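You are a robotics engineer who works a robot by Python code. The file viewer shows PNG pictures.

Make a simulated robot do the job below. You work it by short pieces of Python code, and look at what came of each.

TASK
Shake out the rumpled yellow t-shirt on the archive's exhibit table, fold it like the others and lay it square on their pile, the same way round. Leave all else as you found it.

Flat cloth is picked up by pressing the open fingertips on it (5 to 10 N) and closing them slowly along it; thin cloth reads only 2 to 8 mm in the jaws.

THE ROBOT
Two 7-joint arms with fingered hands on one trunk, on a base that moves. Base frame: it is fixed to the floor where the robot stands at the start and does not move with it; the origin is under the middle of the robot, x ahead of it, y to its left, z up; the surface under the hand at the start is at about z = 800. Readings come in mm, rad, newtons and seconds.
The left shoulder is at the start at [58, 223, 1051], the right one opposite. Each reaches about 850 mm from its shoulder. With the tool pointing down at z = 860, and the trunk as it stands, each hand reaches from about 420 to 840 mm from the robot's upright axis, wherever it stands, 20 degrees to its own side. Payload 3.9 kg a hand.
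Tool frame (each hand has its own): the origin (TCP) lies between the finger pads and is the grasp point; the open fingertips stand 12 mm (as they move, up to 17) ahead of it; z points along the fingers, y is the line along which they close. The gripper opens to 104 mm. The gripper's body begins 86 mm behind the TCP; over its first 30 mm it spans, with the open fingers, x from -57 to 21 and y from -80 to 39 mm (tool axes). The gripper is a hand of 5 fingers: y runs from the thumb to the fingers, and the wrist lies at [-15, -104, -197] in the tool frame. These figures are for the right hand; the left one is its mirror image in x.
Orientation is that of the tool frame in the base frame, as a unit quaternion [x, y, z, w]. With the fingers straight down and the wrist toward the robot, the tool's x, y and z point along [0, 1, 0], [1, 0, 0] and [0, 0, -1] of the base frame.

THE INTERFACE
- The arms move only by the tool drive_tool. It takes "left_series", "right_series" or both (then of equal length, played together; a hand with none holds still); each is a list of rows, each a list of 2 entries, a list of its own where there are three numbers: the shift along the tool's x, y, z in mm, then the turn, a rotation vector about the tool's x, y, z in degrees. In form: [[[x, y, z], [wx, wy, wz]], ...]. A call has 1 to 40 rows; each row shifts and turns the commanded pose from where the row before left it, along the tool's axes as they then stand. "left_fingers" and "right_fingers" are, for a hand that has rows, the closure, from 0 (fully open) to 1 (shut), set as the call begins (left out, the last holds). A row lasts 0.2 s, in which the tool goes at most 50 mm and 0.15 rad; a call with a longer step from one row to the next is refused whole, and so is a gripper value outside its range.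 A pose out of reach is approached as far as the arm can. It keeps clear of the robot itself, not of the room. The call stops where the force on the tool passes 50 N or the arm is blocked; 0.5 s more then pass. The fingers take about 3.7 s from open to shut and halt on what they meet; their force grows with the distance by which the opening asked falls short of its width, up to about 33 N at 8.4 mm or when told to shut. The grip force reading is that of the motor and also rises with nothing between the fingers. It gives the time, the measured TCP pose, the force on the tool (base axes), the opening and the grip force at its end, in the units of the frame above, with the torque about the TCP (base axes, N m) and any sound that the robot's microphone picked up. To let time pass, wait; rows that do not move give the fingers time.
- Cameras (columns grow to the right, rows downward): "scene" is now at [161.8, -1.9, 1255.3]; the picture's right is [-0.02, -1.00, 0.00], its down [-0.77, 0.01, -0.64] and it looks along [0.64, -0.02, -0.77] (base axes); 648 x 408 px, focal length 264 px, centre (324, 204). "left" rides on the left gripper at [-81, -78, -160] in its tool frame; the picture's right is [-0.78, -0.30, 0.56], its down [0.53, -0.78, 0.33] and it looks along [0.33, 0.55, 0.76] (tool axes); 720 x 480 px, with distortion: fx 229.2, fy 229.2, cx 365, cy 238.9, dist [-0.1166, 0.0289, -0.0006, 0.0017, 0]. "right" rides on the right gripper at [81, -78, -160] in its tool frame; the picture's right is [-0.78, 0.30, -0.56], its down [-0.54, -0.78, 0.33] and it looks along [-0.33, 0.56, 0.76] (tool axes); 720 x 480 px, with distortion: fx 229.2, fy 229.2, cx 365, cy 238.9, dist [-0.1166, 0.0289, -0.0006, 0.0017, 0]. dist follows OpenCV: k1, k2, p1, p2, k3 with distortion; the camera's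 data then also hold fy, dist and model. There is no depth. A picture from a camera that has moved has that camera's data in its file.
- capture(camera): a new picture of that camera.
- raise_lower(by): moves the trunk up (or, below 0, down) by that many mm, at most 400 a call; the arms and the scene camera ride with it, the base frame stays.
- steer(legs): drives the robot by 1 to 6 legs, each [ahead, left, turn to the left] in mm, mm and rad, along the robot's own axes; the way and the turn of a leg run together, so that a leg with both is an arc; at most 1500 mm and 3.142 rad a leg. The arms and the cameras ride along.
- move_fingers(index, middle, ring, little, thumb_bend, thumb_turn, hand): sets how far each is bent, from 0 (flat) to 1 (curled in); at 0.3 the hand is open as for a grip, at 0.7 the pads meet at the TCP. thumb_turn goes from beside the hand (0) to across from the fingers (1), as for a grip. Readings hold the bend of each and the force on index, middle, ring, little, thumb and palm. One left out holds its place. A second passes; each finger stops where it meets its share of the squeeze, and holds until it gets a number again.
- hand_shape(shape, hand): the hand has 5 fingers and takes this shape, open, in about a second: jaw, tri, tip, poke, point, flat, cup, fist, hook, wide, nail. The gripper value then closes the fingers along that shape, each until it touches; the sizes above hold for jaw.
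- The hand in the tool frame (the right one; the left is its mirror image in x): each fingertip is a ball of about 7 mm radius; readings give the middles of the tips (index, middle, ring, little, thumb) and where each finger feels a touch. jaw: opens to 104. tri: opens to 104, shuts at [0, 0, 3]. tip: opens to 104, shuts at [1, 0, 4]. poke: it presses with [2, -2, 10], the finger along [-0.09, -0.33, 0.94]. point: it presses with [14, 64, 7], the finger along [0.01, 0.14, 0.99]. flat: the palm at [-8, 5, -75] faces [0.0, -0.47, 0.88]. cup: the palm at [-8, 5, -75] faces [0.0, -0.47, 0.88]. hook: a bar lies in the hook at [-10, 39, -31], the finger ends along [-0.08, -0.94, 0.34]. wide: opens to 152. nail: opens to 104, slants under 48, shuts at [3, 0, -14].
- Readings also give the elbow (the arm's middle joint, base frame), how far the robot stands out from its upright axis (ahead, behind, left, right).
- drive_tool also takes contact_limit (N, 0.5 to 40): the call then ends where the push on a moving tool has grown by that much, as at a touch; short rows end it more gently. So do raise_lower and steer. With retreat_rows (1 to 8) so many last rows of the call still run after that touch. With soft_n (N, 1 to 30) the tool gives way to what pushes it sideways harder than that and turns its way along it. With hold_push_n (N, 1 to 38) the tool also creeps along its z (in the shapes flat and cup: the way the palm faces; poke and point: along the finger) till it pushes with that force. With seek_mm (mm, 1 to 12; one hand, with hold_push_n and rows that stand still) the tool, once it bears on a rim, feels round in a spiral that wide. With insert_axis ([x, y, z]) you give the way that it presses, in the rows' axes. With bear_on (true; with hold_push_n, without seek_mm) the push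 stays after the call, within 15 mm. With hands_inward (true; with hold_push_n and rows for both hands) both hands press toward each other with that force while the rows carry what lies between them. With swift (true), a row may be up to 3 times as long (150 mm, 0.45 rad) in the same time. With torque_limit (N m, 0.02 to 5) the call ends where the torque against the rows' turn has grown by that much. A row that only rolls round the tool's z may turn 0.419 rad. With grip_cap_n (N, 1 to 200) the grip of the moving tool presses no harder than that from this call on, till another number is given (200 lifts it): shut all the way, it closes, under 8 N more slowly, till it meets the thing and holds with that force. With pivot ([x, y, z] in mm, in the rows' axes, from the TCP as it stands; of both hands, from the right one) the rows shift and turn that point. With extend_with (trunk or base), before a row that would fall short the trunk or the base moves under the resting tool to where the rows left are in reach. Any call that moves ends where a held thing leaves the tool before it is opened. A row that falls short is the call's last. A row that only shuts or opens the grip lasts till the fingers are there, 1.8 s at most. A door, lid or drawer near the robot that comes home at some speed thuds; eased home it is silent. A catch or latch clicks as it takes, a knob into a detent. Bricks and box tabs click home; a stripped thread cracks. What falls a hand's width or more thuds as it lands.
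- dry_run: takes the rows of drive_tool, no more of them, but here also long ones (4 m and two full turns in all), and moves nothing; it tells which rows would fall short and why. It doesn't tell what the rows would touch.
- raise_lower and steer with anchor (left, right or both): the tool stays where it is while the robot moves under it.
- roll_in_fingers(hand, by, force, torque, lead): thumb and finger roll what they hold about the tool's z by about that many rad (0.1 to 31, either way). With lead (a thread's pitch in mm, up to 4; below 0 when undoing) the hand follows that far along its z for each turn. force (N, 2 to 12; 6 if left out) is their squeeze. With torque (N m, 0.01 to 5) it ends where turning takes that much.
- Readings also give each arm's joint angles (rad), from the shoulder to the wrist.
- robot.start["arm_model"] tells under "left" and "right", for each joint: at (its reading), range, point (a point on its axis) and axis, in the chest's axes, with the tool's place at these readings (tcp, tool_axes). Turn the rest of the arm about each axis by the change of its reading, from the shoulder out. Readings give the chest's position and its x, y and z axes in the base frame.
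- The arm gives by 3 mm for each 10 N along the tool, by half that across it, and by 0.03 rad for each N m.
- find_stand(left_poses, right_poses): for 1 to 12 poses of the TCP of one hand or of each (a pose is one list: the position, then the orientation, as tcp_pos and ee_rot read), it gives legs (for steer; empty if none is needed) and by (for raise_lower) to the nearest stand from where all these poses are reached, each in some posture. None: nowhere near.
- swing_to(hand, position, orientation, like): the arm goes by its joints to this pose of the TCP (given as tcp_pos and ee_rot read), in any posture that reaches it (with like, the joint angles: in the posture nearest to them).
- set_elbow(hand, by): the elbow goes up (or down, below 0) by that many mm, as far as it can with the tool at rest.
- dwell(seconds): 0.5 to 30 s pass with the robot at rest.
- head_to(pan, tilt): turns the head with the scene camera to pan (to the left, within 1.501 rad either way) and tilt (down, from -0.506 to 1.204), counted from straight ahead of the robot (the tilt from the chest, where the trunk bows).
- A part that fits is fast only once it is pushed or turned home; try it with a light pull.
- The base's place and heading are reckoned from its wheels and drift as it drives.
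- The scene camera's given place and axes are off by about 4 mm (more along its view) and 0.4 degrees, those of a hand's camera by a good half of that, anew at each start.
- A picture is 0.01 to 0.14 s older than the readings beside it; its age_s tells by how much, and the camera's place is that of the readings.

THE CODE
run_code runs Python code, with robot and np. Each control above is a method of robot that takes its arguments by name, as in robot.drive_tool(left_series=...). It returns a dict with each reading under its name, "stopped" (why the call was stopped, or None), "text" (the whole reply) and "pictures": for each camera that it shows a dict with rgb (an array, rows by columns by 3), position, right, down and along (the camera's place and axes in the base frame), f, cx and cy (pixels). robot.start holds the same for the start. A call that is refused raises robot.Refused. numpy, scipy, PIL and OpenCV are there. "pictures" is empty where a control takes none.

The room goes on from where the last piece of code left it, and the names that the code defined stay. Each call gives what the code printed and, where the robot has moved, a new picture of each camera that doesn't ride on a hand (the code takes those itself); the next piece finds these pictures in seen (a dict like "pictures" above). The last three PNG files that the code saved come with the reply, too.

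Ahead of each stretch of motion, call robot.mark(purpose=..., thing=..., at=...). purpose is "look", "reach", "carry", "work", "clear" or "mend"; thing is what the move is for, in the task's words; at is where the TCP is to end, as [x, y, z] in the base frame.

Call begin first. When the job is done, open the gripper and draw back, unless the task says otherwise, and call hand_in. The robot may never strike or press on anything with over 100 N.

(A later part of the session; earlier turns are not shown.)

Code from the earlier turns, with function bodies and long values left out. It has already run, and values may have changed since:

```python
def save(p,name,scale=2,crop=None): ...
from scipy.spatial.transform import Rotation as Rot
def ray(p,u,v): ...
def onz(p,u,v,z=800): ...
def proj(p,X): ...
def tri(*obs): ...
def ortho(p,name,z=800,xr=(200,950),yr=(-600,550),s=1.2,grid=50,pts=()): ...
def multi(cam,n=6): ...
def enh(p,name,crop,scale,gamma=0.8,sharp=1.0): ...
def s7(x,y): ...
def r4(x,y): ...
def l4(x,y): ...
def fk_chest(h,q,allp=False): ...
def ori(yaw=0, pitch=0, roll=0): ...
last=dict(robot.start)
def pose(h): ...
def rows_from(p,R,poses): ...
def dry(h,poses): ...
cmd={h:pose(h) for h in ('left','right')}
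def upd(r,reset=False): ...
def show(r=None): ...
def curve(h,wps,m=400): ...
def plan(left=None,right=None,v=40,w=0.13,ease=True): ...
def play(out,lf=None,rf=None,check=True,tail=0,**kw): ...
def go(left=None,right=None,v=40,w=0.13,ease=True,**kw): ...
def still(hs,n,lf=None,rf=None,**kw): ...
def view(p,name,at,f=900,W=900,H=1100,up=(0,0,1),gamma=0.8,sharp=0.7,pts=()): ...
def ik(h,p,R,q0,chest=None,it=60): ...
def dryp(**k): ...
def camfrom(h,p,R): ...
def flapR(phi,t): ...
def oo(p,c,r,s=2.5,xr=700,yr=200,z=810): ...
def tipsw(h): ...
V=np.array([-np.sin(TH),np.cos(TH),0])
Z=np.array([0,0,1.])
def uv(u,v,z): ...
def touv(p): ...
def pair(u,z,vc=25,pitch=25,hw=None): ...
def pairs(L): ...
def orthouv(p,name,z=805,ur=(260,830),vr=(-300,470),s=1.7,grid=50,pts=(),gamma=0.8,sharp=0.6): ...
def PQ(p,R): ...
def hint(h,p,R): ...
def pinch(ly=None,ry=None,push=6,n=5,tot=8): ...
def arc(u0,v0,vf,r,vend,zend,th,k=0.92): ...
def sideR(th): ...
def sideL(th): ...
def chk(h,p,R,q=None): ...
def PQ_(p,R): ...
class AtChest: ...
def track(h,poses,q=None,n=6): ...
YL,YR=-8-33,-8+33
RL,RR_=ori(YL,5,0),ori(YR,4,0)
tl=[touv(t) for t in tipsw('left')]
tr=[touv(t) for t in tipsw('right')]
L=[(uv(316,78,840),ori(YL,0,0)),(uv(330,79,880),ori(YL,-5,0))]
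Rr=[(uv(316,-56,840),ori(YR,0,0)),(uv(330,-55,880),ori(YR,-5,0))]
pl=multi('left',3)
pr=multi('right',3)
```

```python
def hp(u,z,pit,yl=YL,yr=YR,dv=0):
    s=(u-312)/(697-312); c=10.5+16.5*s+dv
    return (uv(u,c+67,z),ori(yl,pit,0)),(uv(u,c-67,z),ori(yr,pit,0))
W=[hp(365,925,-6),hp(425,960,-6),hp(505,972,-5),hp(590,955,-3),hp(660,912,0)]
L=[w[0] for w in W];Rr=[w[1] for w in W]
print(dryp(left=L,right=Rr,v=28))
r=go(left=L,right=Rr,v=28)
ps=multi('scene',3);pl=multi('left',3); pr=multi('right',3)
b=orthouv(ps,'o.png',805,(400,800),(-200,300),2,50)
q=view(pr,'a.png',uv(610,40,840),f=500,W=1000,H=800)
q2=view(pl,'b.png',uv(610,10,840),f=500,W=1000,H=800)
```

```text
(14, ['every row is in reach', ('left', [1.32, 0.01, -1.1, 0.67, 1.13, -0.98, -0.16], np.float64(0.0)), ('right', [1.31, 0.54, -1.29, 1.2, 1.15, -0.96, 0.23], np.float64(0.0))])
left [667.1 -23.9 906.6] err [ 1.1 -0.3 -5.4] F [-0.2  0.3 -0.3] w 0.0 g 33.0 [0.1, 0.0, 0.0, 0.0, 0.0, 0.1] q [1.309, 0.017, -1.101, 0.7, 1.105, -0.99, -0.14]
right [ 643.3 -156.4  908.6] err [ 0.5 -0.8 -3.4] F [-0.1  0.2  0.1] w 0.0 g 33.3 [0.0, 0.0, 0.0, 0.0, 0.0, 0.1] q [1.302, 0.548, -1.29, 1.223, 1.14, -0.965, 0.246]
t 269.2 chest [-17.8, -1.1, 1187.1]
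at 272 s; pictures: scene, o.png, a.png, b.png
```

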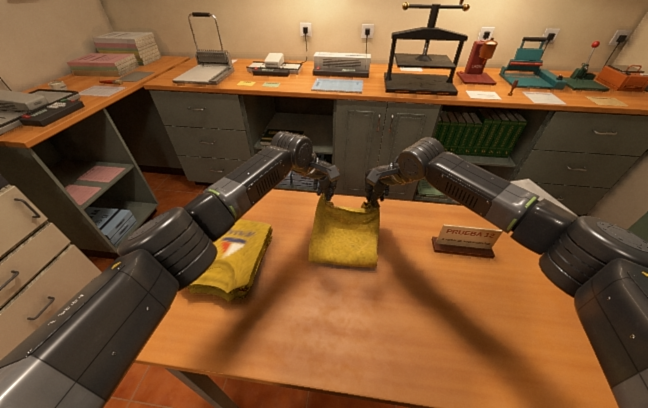

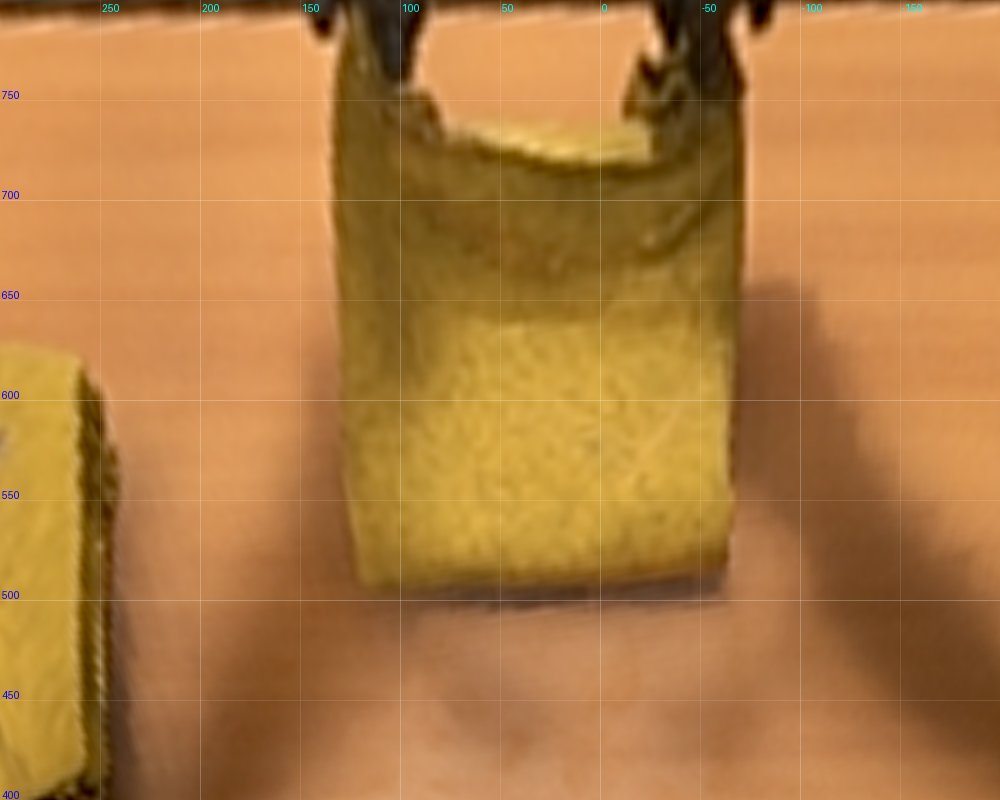

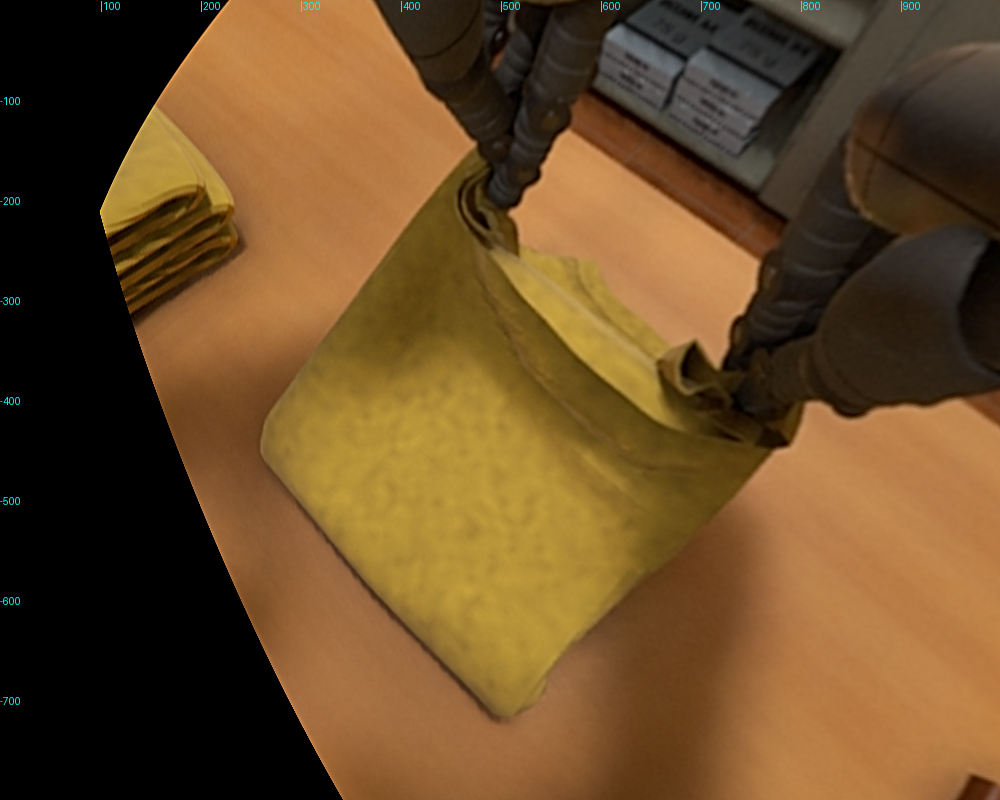

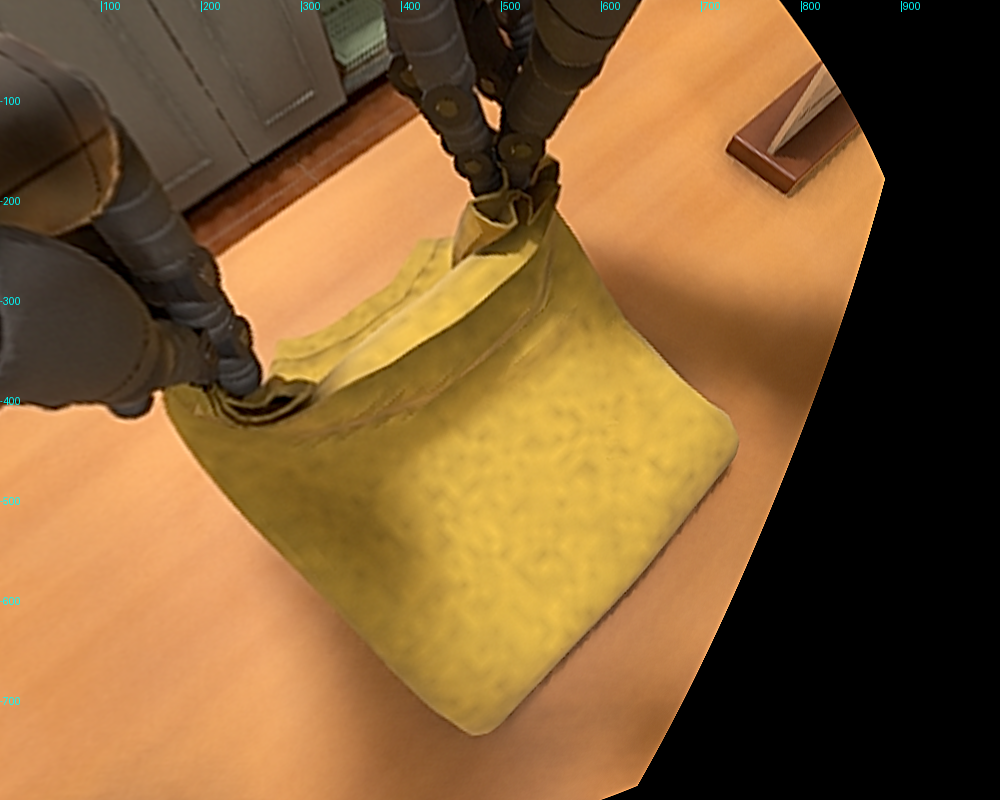

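```python
r=robot.raise_lower(by=-110,anchor="both"); upd(r,True); show(r); print(last['left_elbow'],last['right_elbow'])
for h in cmd: print(touv(cmd[h][0]))
W=[hp(680,872,0),hp(690,838,0)]
L=[w[0] for w in W];Rr=[w[1] for w in W]
r=go(left=L,right=Rr,v=16)
for h in cmd: print(touv(pose(h)[0]))
ps=multi('scene',3);pl=multi('left',3); pr=multi('right',3)
b=orthouv(ps,'o.png',805,(400,800),(-200,300),2,50)
q=view(pr,'a.png',uv(640,50,820),f=600,W=1000,H=800)
q2=view(pl,'b.png',uv(640,0,820),f=600,W=1000,H=800)
```

```text
left [667.  -23.9 908.4] err [0. 0. 0.] F [-0.4  0.  -0.2] w 0.0 g 33.1 [0.0, 0.0, 0.0, 0.0, 0.1, 0.1] q [1.546, 0.126, -1.065, 1.016, 1.107, -1.239, 0.068]
right [ 642.6 -155.9  910.3] err [0. 0. 0.] F [-0.2  0.3 -0.1] w 0.0 g 32.9 [0.0, 0.0, 0.0, 0.0, 0.0, 0.0] q [1.576, 0.63, -1.218, 1.435, 1.206, -1.208, 0.34]
t 277.4 chest [14.8, -1.0, 1074.7]
[375.0, 247.0, 1025.0] [325.0, -401.0, 1038.0]
[661.   92.3 908.4]
[659.9 -41.9 910.3]
left [695.1 -27.6 836.2] err [-0.7 -0.1 -1.8] F [ 0.1  0.2 -0.3] w 0.0 g 33.0 [0.1, 0.0, 0.1, 0.0, 0.0, 0.0] q [1.47, 0.037, -1.063, 0.78, 1.091, -1.082, -0.086]
right [ 672.6 -159.8  837.1] err [ 0.1 -0.3 -0.9] F [-0.2  0.2  0.1] w 0.0 g 32.7 [0.1, 0.0, 0.1, 0.0, 0.1, 0.0] q [1.464, 0.565, -1.234, 1.267, 1.161, -1.066, 0.243]
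t 279.5 chest [14.8, -1.0, 1074.6]
[689.3  93.5 836.2]
[690.1 -40.6 837.1]
at 280 s; pictures: scene, o.png, a.png, b.png
```

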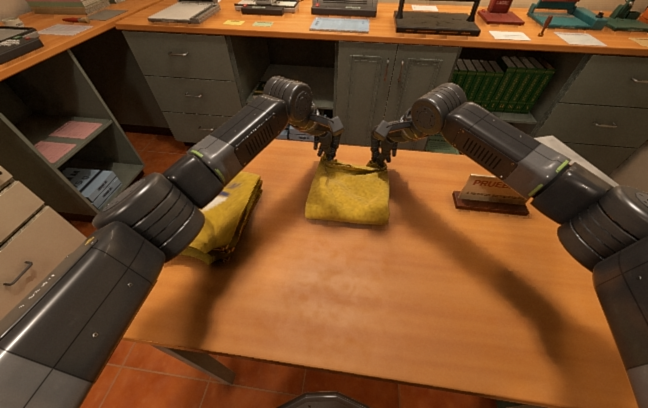

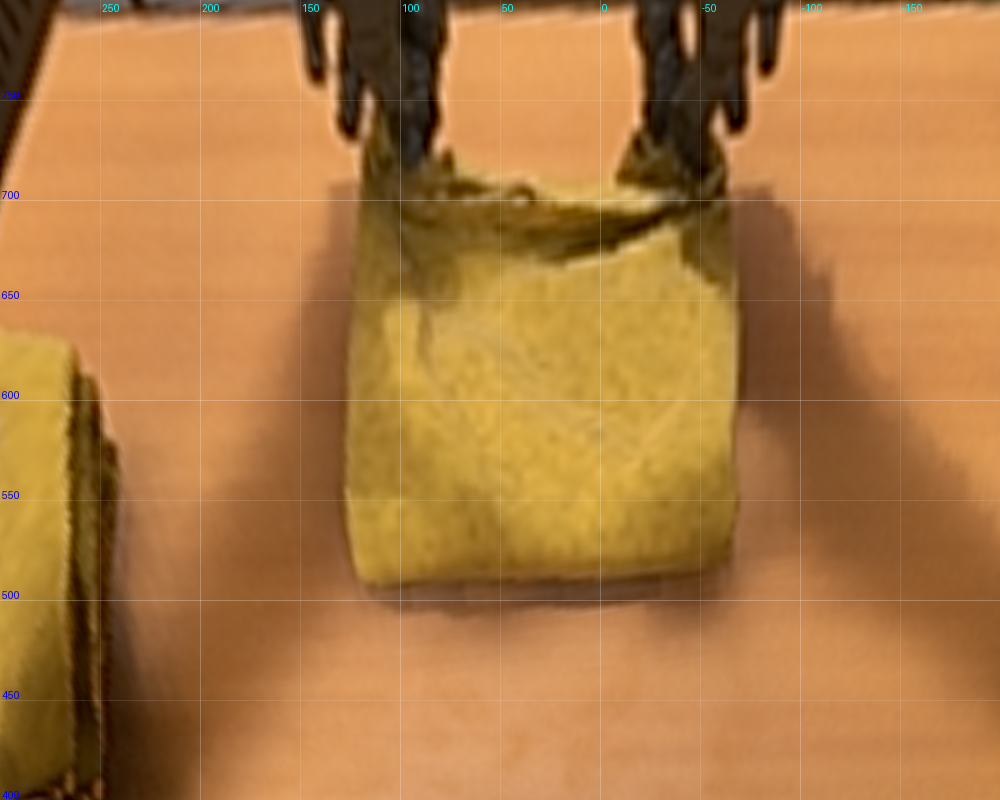

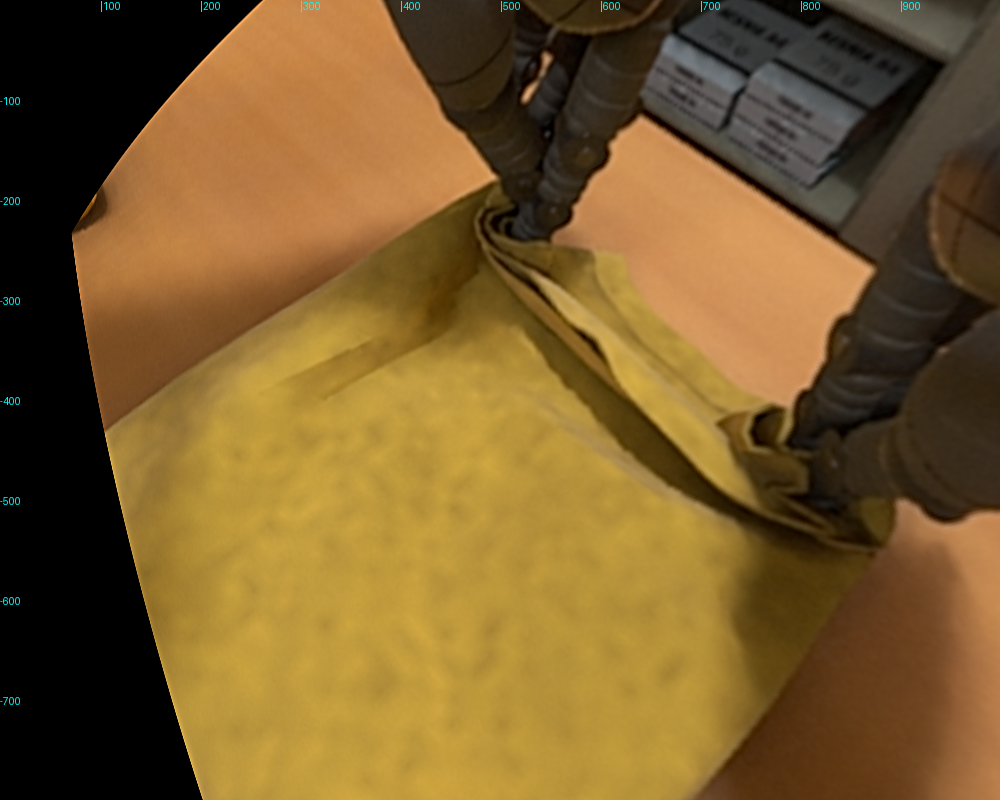

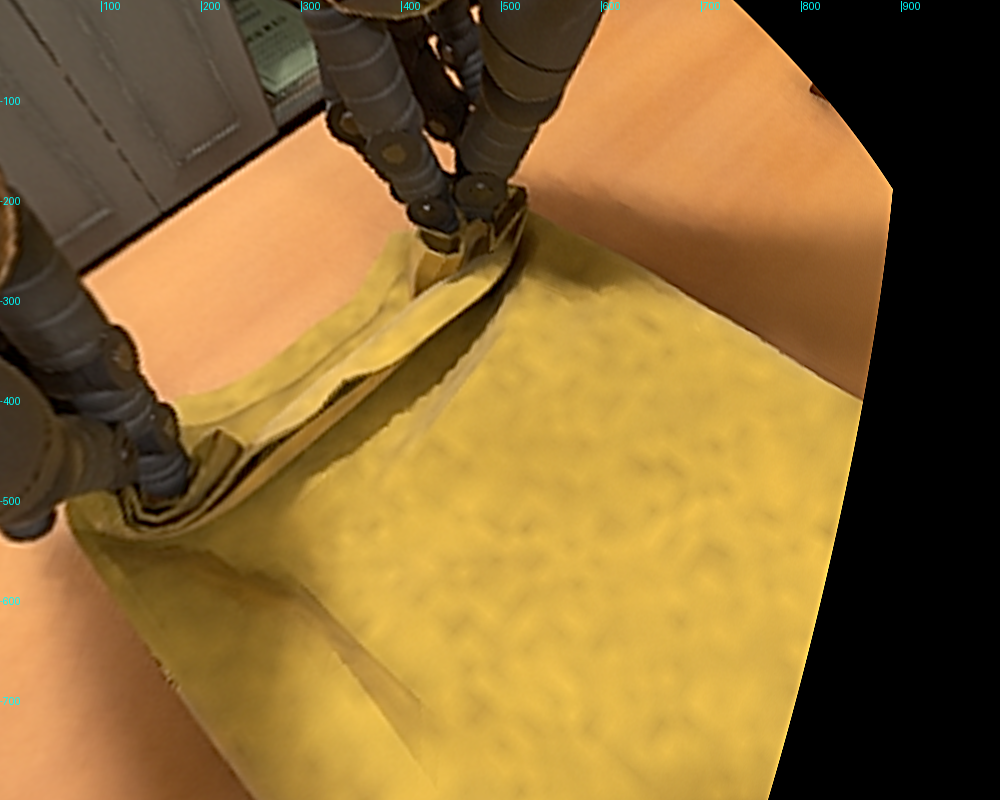

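```python
L=[(uv(704,95,829),ori(YL,0,0))];Rr=[(uv(707,-41,829),ori(YR,0,0))]
print(dryp(left=L,right=Rr,v=6))
r=go(left=L,right=Rr,v=6)
for h in cmd: print(touv(pose(h)[0]))
ps=multi('scene',3);pl=multi('left',3); pr=multi('right',3)
b=orthouv(ps,'o.png',805,(400,800),(-200,300),2,50)
q=view(pr,'a.png',uv(680,50,820),f=800,W=1000,H=800)
q2=view(pl,'b.png',uv(680,0,820),f=800,W=1000,H=800)
```

```text
(4, ['every row is in reach', ('left', [1.49, -0.04, -1.04, 0.59, 1.13, -1.03, -0.2], np.float64(0.0)), ('right', [1.46, 0.52, -1.23, 1.15, 1.18, -1.03, 0.17], np.float64(0.0))])
left [708.6 -28.9 828.1] err [-1.2 -0.2 -0.9] F [-0.7  0.   0.2] w 0.0 g 33.1 [0.1, 0.1, 0.0, 0.0, 0.0, 0.1] q [1.499, -0.014, -1.094, 0.63, 1.166, -1.023, -0.171]
right [ 689.8 -162.9  827.8] err [ 0.7  0.2 -1.2] F [-0.3  0.2  0.1] w 0.0 g 33.6 [0.1, 0.0, 0.0, 0.0, 0.0, 0.1] q [1.459, 0.52, -1.227, 1.157, 1.178, -1.037, 0.171]
t 281.5 chest [14.8, -1.0, 1074.9]
[702.9  94.6 828.1]
[707.6 -40.6 827.8]
at 282 s; pictures: scene, o.png, a.png, b.png
```

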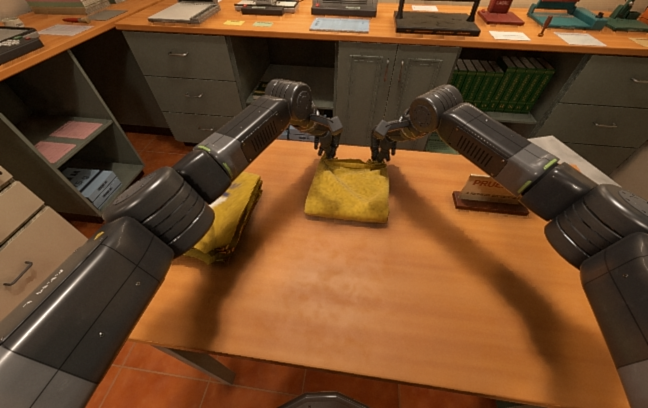

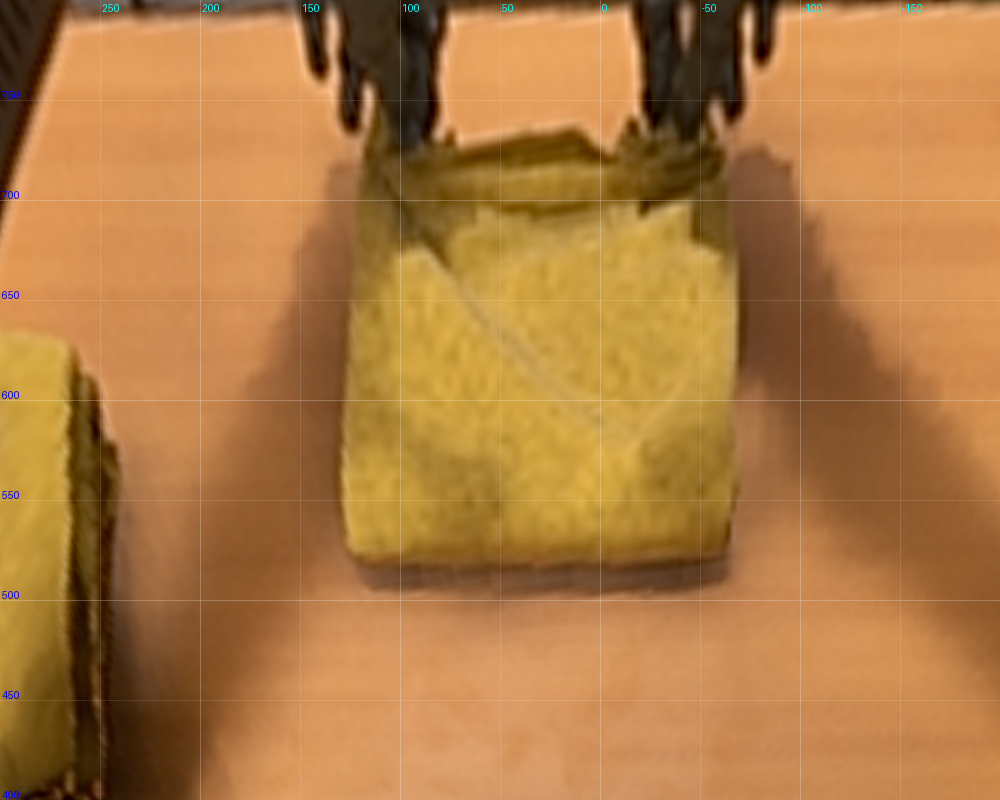

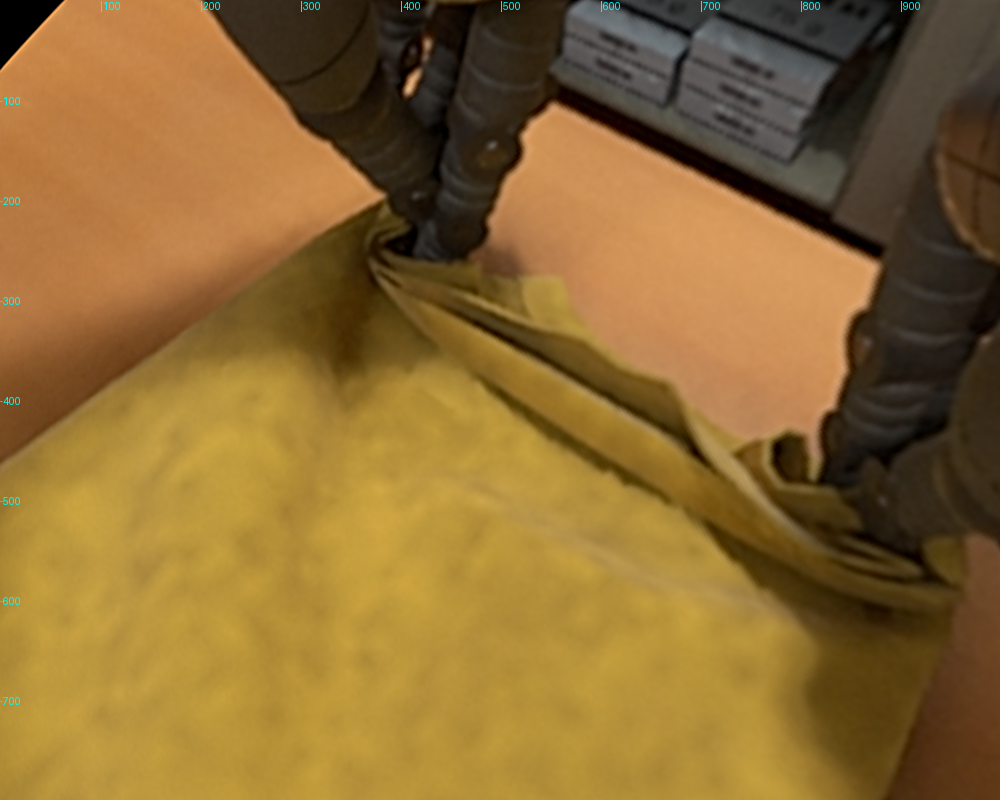

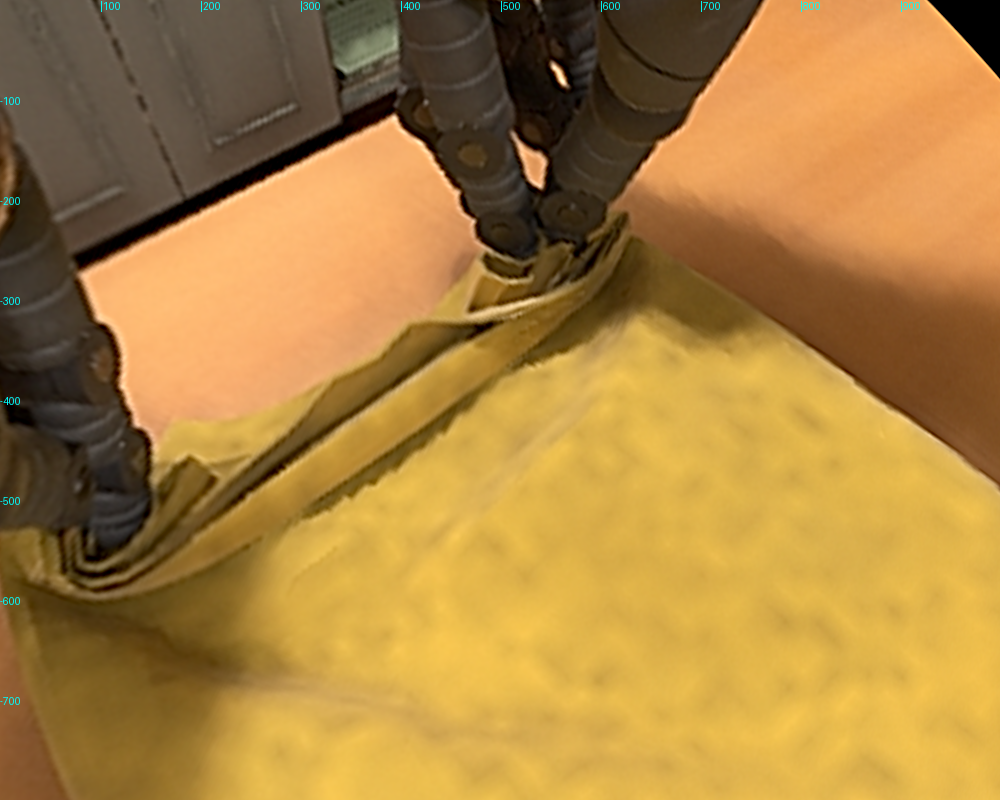

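```python
robot.mark(purpose="clear",thing="hem of the yellow t-shirt",at=list(uv(708,91,858)))
out={}
for h in ('left','right'):
    p,R=cmd[h]; out[h]=[(p+Z*dz+R[:,1]*dy,R) for dz,dy in [(0,2),(0,4),(2,6),(6,8),(14,8),(24,6),(32,2)]]
r=play(out,lf=0.73,rf=0.73); show(r)
for h in cmd: print(touv(pose(h)[0]))
ps=multi('scene',3);pl=multi('left',3); pr=multi('right',3)
tl=[touv(t) for t in tipsw('left')]; tr=[touv(t) for t in tipsw('right')]
b=orthouv(ps,'o.png',805,(400,800),(-200,300),2,50)
q=view(pr,'a.png',uv(680,50,820),f=800,W=1000,H=800)
q2=view(pl,'b.png',uv(680,0,820),f=800,W=1000,H=800)
```

```text
left [710.  -29.4 860.4] err [-1.3  0.6 -0.6] F [-0.1  0.2  0. ] w 30.1 g 0.1 [0.0, 0.0, 0.1, 0.1, 0.0, 0.0] q [1.616, 0.007, -1.302, 0.63, 1.381, -1.002, -0.134]
right [ 691.2 -161.6  860.2] err [ 0.2  0.7 -0.8] F [-0.1  0.3 -0.1] w 27.8 g 0.0 [0.0, 0.1, 0.0, 0.0, 0.1, 0.0] q [1.511, 0.517, -1.211, 1.161, 1.197, -1.094, 0.171]
t 283.7 chest [14.8, -0.9, 1074.3]
[704.3  94.3 860.4]
[708.8 -39.1 860.2]
at 284 s; pictures: scene, o.png, a.png, b.png
```

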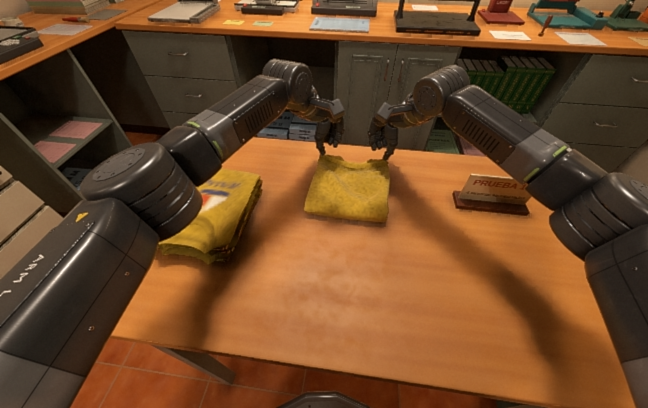

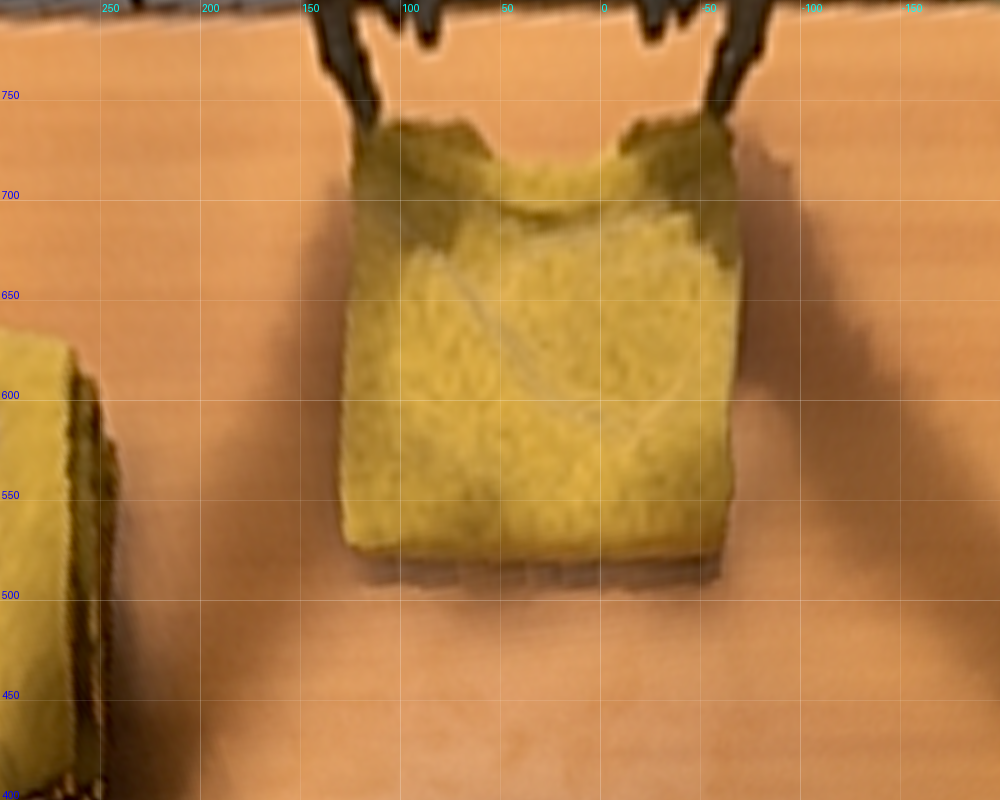

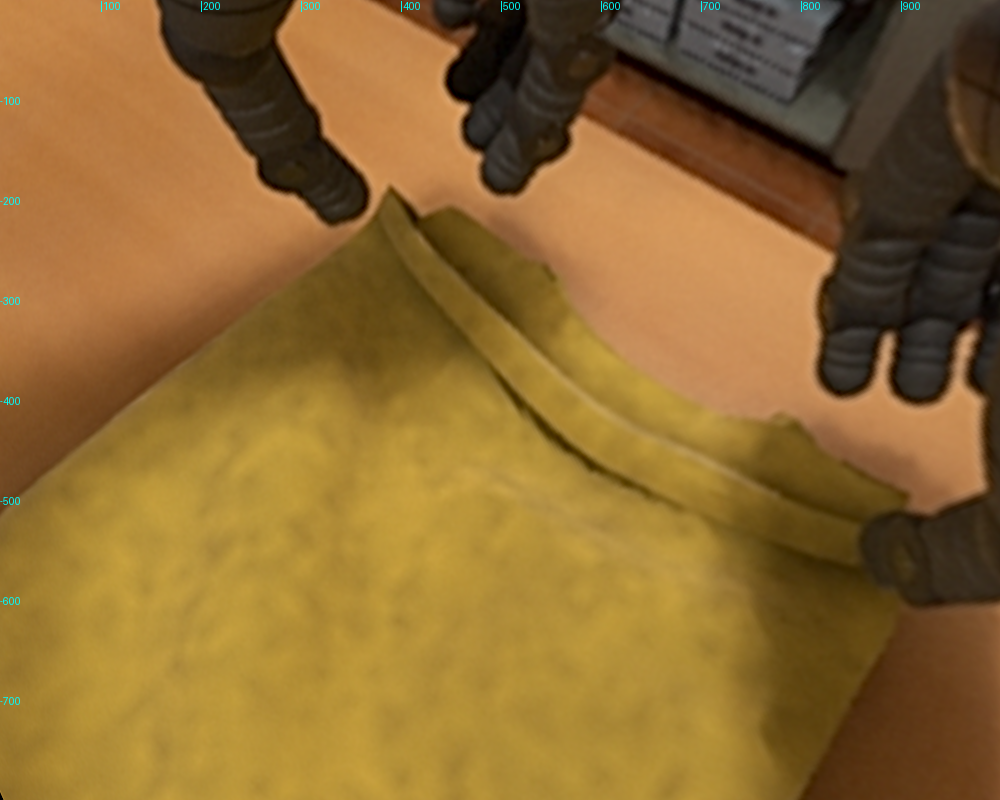

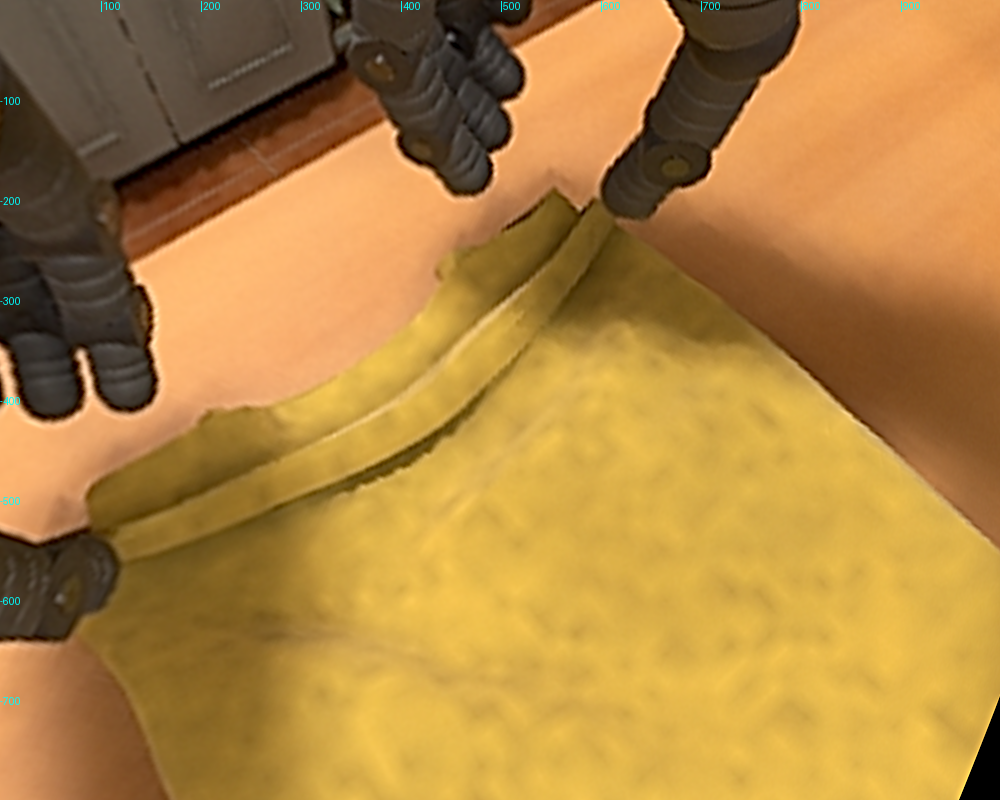

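```python
for n,a,b_ in [('backhem L',(450,208),(88,495)),('collar L',(548,265),(208,412)),('collar R',(780,415),(437,270)),('backhem R',(908,495),(555,189))]:
    X,e=tri((q,*a),(q2,*b_)); print(n,touv(X),e)
bs=orthouv(ps,'o.png',820,(480,780),(-110,170),3.5,20)
bl=orthouv(pl,'a.png',820,(480,780),(-110,170),3.5,20,pts=tl+tr)
br=orthouv(pr,'b.png',820,(480,780),(-110,170),3.5,20,pts=tl+tr)
print(touv(pl['position']),touv(pr['position']))
```

```text
backhem L [718.7 101.9 829.6] [1.1, 1.1]
collar L [722.9  66.6 826.3] [1.0, 1.0]
collar R [726.8 -12.8 820.6] [0.5, 0.5]
backhem R [712.8 -47.  844.7] [0.9, 0.9]
[ 597.3   65.9 1020.8] [ 599.   -18.2 1018.8]
at 284 s; pictures: o.png, a.png, b.png
```

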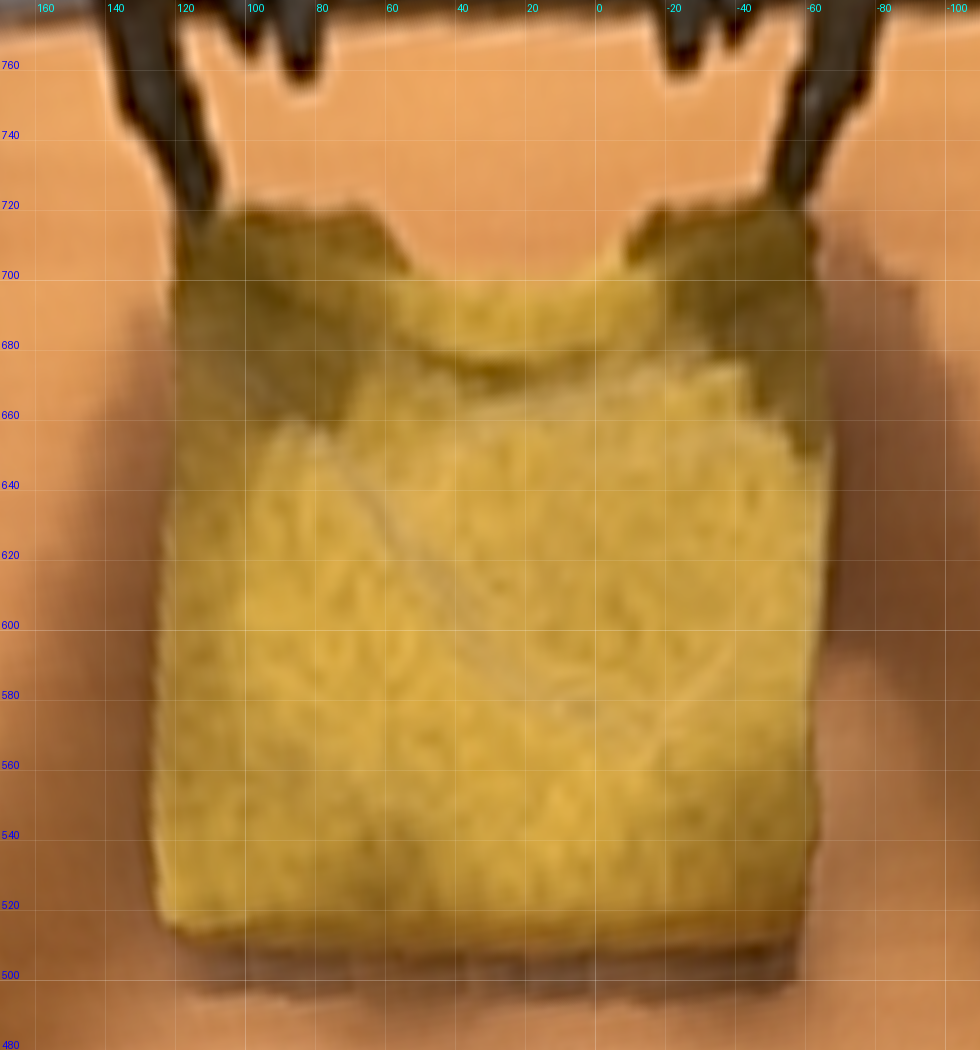

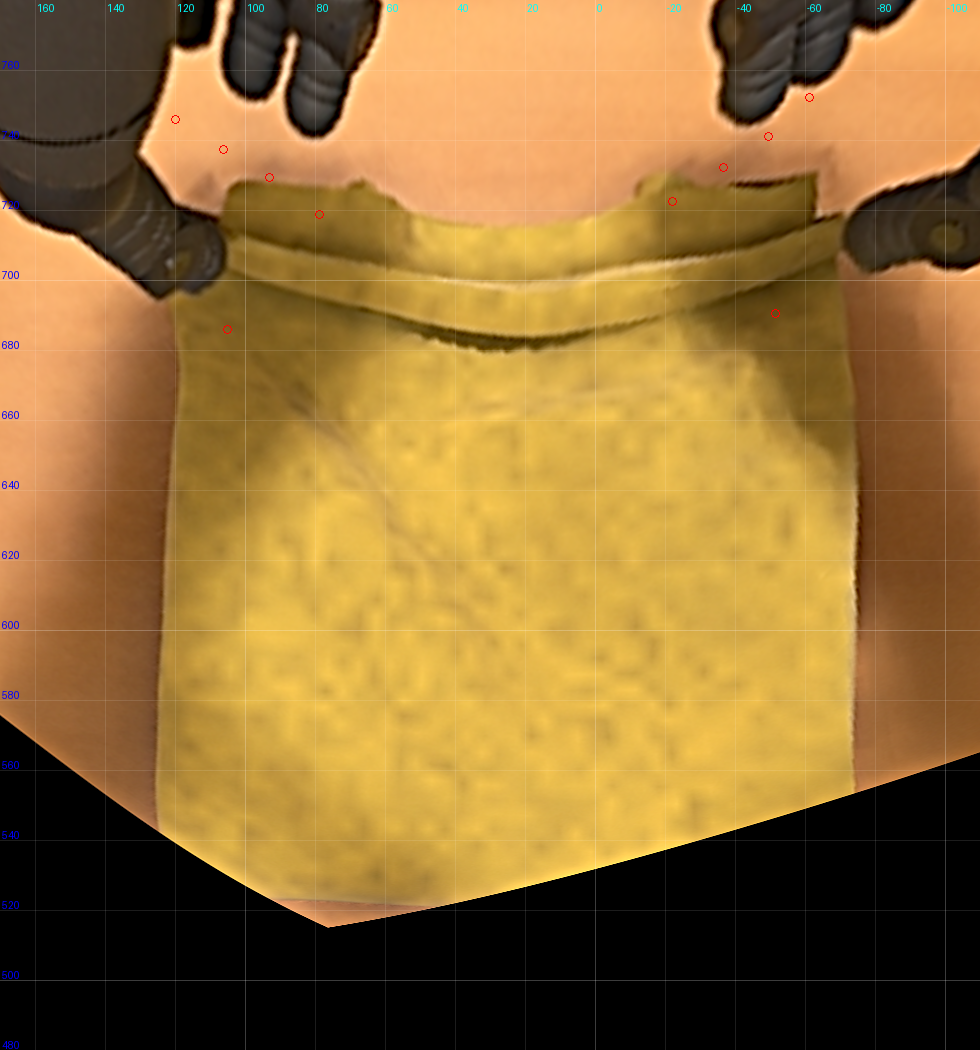

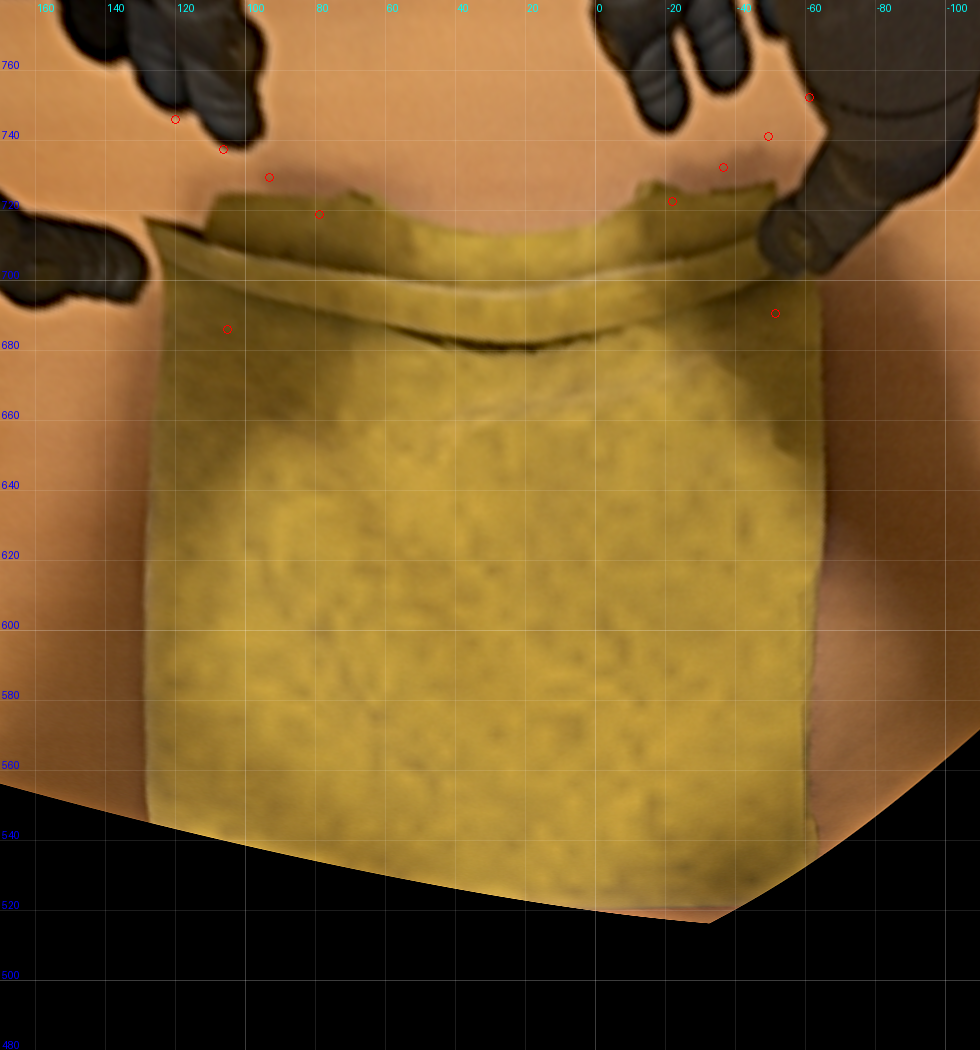

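```python
def oriv(yaw,pit):
    # hand yawed, then tipped about the packet's cross axis
    return Rot.from_rotvec(-np.radians(pit)*V).as_matrix()@ori(yaw,0,0)
for zc in (1074,1030,1003,970):
    with AtChest(zc):
        for pit in (-8,-12,-16):
            print(zc,pit,[track(h,[(uv(u,v,817),ori(y,pit,0))]*2)[-1] for h,u,v,y in (('left',703,92,-38),('right',708,-36,22))])
print(last['left_fingertips'],last['right_fingertips'])
```

```text
1074 -8 [([1.64, -0.3, -1.48, 0.03, 1.64, -1.03, -0.39], 0.04), ([1.5, 0.4, -1.25, 0.96, 1.21, -1.14, 0.15], 0.0)]
1074 -12 [([1.64, -0.3, -1.51, 0.03, 1.64, -1.09, -0.37], 0.09), ([1.53, 0.34, -1.26, 0.85, 1.24, -1.2, 0.09], 0.0)]
1074 -16 [([1.64, -0.31, -1.5, 0.03, 1.6, -1.16, -0.35], 0.13), ([1.56, 0.27, -1.27, 0.71, 1.27, -1.26, 0.03], 0.0)]
1030 -8 [([1.72, -0.09, -1.33, 0.5, 1.37, -1.14, -0.1], 0.0), ([1.61, 0.46, -1.22, 1.1, 1.21, -1.25, 0.22], 0.0)]
1030 -12 [([1.77, -0.25, -1.32, 0.18, 1.43, -1.18, -0.26], 0.01), ([1.64, 0.41, -1.24, 1.0, 1.24, -1.31, 0.17], 0.0)]
1030 -16 [([1.79, -0.32, -1.44, 0.03, 1.56, -1.24, -0.33], 0.07), ([1.67, 0.35, -1.25, 0.89, 1.27, -1.36, 0.12], 0.0)]
1003 -8 [([1.8, -0.03, -1.32, 0.65, 1.36, -1.19, -0.01], 0.0), ([1.69, 0.49, -1.2, 1.18, 1.21, -1.31, 0.25], 0.0)]
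1003 -12 [([1.83, -0.14, -1.32, 0.43, 1.39, -1.25, -0.12], 0.0), ([1.71, 0.44, -1.21, 1.08, 1.24, -1.37, 0.21], 0.0)]
1003 -16 [([1.86, -0.19, -1.41, 0.32, 1.5, -1.29, -0.16], 0.03), ([1.74, 0.38, -1.23, 0.98, 1.27, -1.42, 0.17], 0.0)]
970 -8 [([1.9, 0.03, -1.31, 0.78, 1.36, -1.26, 0.08], 0.0), ([1.79, 0.52, -1.17, 1.25, 1.23, -1.39, 0.29], 0.0)]
970 -12 [([1.93, -0.05, -1.31, 0.62, 1.39, -1.32, -0.0], 0.0), ([1.81, 0.47, -1.18, 1.16, 1.25, -1.45, 0.26], 0.0)]
970 -16 [([1.96, -0.18, -1.31, 0.36, 1.41, -1.37, -0.13], 0.0), ([1.84, 0.42, -1.2, 1.07, 1.28, -1.5, 0.21], 0.0)]
[[-6.0, 20.5, 3.8], [11.7, 22.0, 3.9], [27.1, 22.1, 0.2], [43.3, 22.6, -12.1], [-0.3, -21.5, 2.6]] [[6.0, 20.9, 3.5], [-11.4, 20.7, 4.5], [-27.1, 20.3, -0.4], [-43.1, 22.8, -11.8], [0.3, -22.3, 3.1]]
at 284 s; pictures: none, as the robot has not moved
```

```python
for pit in (-6,-8,-10):
  for yy in (0,5):
    PL,PR=ori(-9-yy,pit,-15),ori(-9+yy,pit,15)
    L=[(uv(712,95,858),PL),(uv(712,95,815),PL)];Rr=[(uv(718,-43,858),PR),(uv(718,-43,815),PR)]
    print(pit,yy,dryp(left=L,right=Rr,v=20))
cl=uv(712,95,815)+PL@np.array([-81,-78,-160]); cr=uv(718,-43,815)+PR@np.array([81,-78,-160]); print(touv(cl),touv(cr))
```

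```text
-6 0 (8, ['every row is in reach', ('left', [1.56, -0.05, -1.33, 0.48, 1.31, -0.95, 0.43], np.float64(0.0)), ('right', [1.43, 0.49, -1.2, 1.1, 1.05, -1.09, 0.82], np.float64(0.0))])
-6 5 (8, ['every row is in reach', ('left', [1.57, -0.1, -1.29, 0.37, 1.38, -0.96, 0.24], np.float64(0.0)), ('right', [1.43, 0.49, -1.19, 1.07, 1.12, -1.07, 0.68], np.float64(0.0))])
-8 0 (8, ['every row is in reach', ('left', [1.58, -0.13, -1.31, 0.33, 1.36, -0.98, 0.32], np.float64(0.0)), ('right', [1.44, 0.47, -1.2, 1.06, 1.09, -1.11, 0.77], np.float64(0.0))])
-8 5 (8, ['every row is in reach', ('left', [1.6, -0.21, -1.25, 0.13, 1.44, -0.98, 0.08], np.float64(0.006)), ('right', [1.44, 0.47, -1.19, 1.02, 1.15, -1.1, 0.64], np.float64(0.0))])
-10 0 (8, ['every row is in reach', ('left', [1.6, -0.19, -1.29, 0.19, 1.41, -1.0, 0.23], np.float64(0.013)), ('right', [1.45, 0.45, -1.2, 1.01, 1.13, -1.13, 0.73], np.float64(0.0))])
-10 5 (8, ['left hand would fall short: row 5, 7 (row 5: joint 4 at its end (1 is at the shoulder); short by 2.0 mm and 0.122 rad; the last pose is in reach with the trunk moved by -150.0 mm; with extend_with the robot looks for a place from ', ('left', [1.59, -0.11, -1.41, 0.33, 1.53, -1.0, 0.21], np.float64(0.041)), ('right', [1.45, 0.45, -1.18, 0.97, 1.19, -1.12, 0.6], np.float64(0.0))])
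[ 660.7   64.6 1001.2] [ 665.7  -14.4 1001.2]
at 284 s; pictures: scene
```

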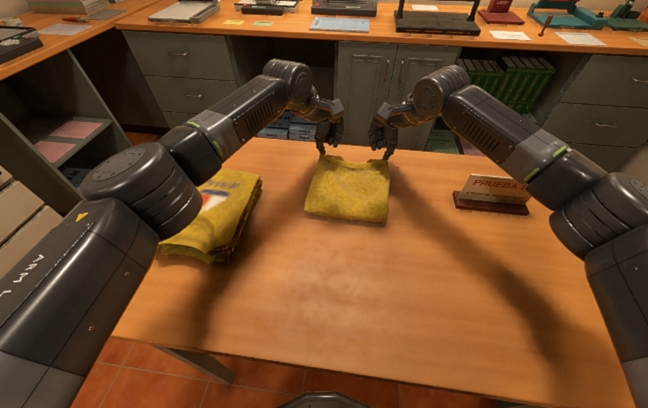

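```python
robot.mark(purpose="reach",thing="collar end of the folded yellow t-shirt",at=list(uv(712,95,817)))
PL,PR=ori(-9,-7,-17),ori(-9,-7,17)
L=[(uv(711,95,866),ori(-20,-4,-12)),(uv(712,95,852),PL),(uv(712,95,834),PL)]
Rr=[(uv(716,-42,868),ori(2,-4,12)),(uv(718,-43,854),PR),(uv(718,-43,834),PR)]
print(dryp(left=L,right=Rr,v=14,w=0.11))
r=go(left=L,right=Rr,v=14,w=0.11,lf=0.635,rf=0.635)
ps=multi('scene',3);pl=multi('left',3); pr=multi('right',3)
tl=[touv(t) for t in tipsw('left')]; tr=[touv(t) for t in tipsw('right')]
print(np.round(tl),np.round(tr))
q=view(pr,'a.png',uv(700,85,820),f=1300,W=1000,H=800,up=(1,0,0.3))
q2=view(pl,'b.png',uv(705,-35,820),f=1300,W=1000,H=800,up=(1,0,0.3))
```

```text
(8, ['every row is in reach', ('left', [1.59, -0.06, -1.3, 0.46, 1.36, -0.99, 0.4], np.float64(0.0)), ('right', [1.45, 0.5, -1.18, 1.1, 1.11, -1.11, 0.79], np.float64(0.0))])
left [717.2 -30.1 833.6] err [-0.5 -0.  -0.4] F [-0.4  0.1 -0.1] w 37.9 g 0.1 [0.0, 0.0, 0.0, 0.0, 0.0, 0.0] q [1.595, -0.04, -1.342, 0.487, 1.393, -0.984, 0.408]
right [ 699.5 -166.8  833.1] err [-0.1  0.2 -0.9] F [0.1 0.3 0.3] w 34.9 g 0.0 [0.1, 0.0, 0.0, 0.0, 0.0, 0.0] q [1.457, 0.506, -1.194, 1.107, 1.117, -1.11, 0.803]
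t 286.3 chest [14.8, -1.1, 1075.1]
[[736.  87. 829.]
 [737. 103. 823.]
 [738. 120. 822.]
 [741. 139. 829.]
 [684.  95. 834.]] [[743. -34. 829.]
 [744. -51. 823.]
 [745. -67. 822.]
 [749. -85. 828.]
 [690. -43. 834.]]
at 286 s; pictures: scene, a.png, b.png
```

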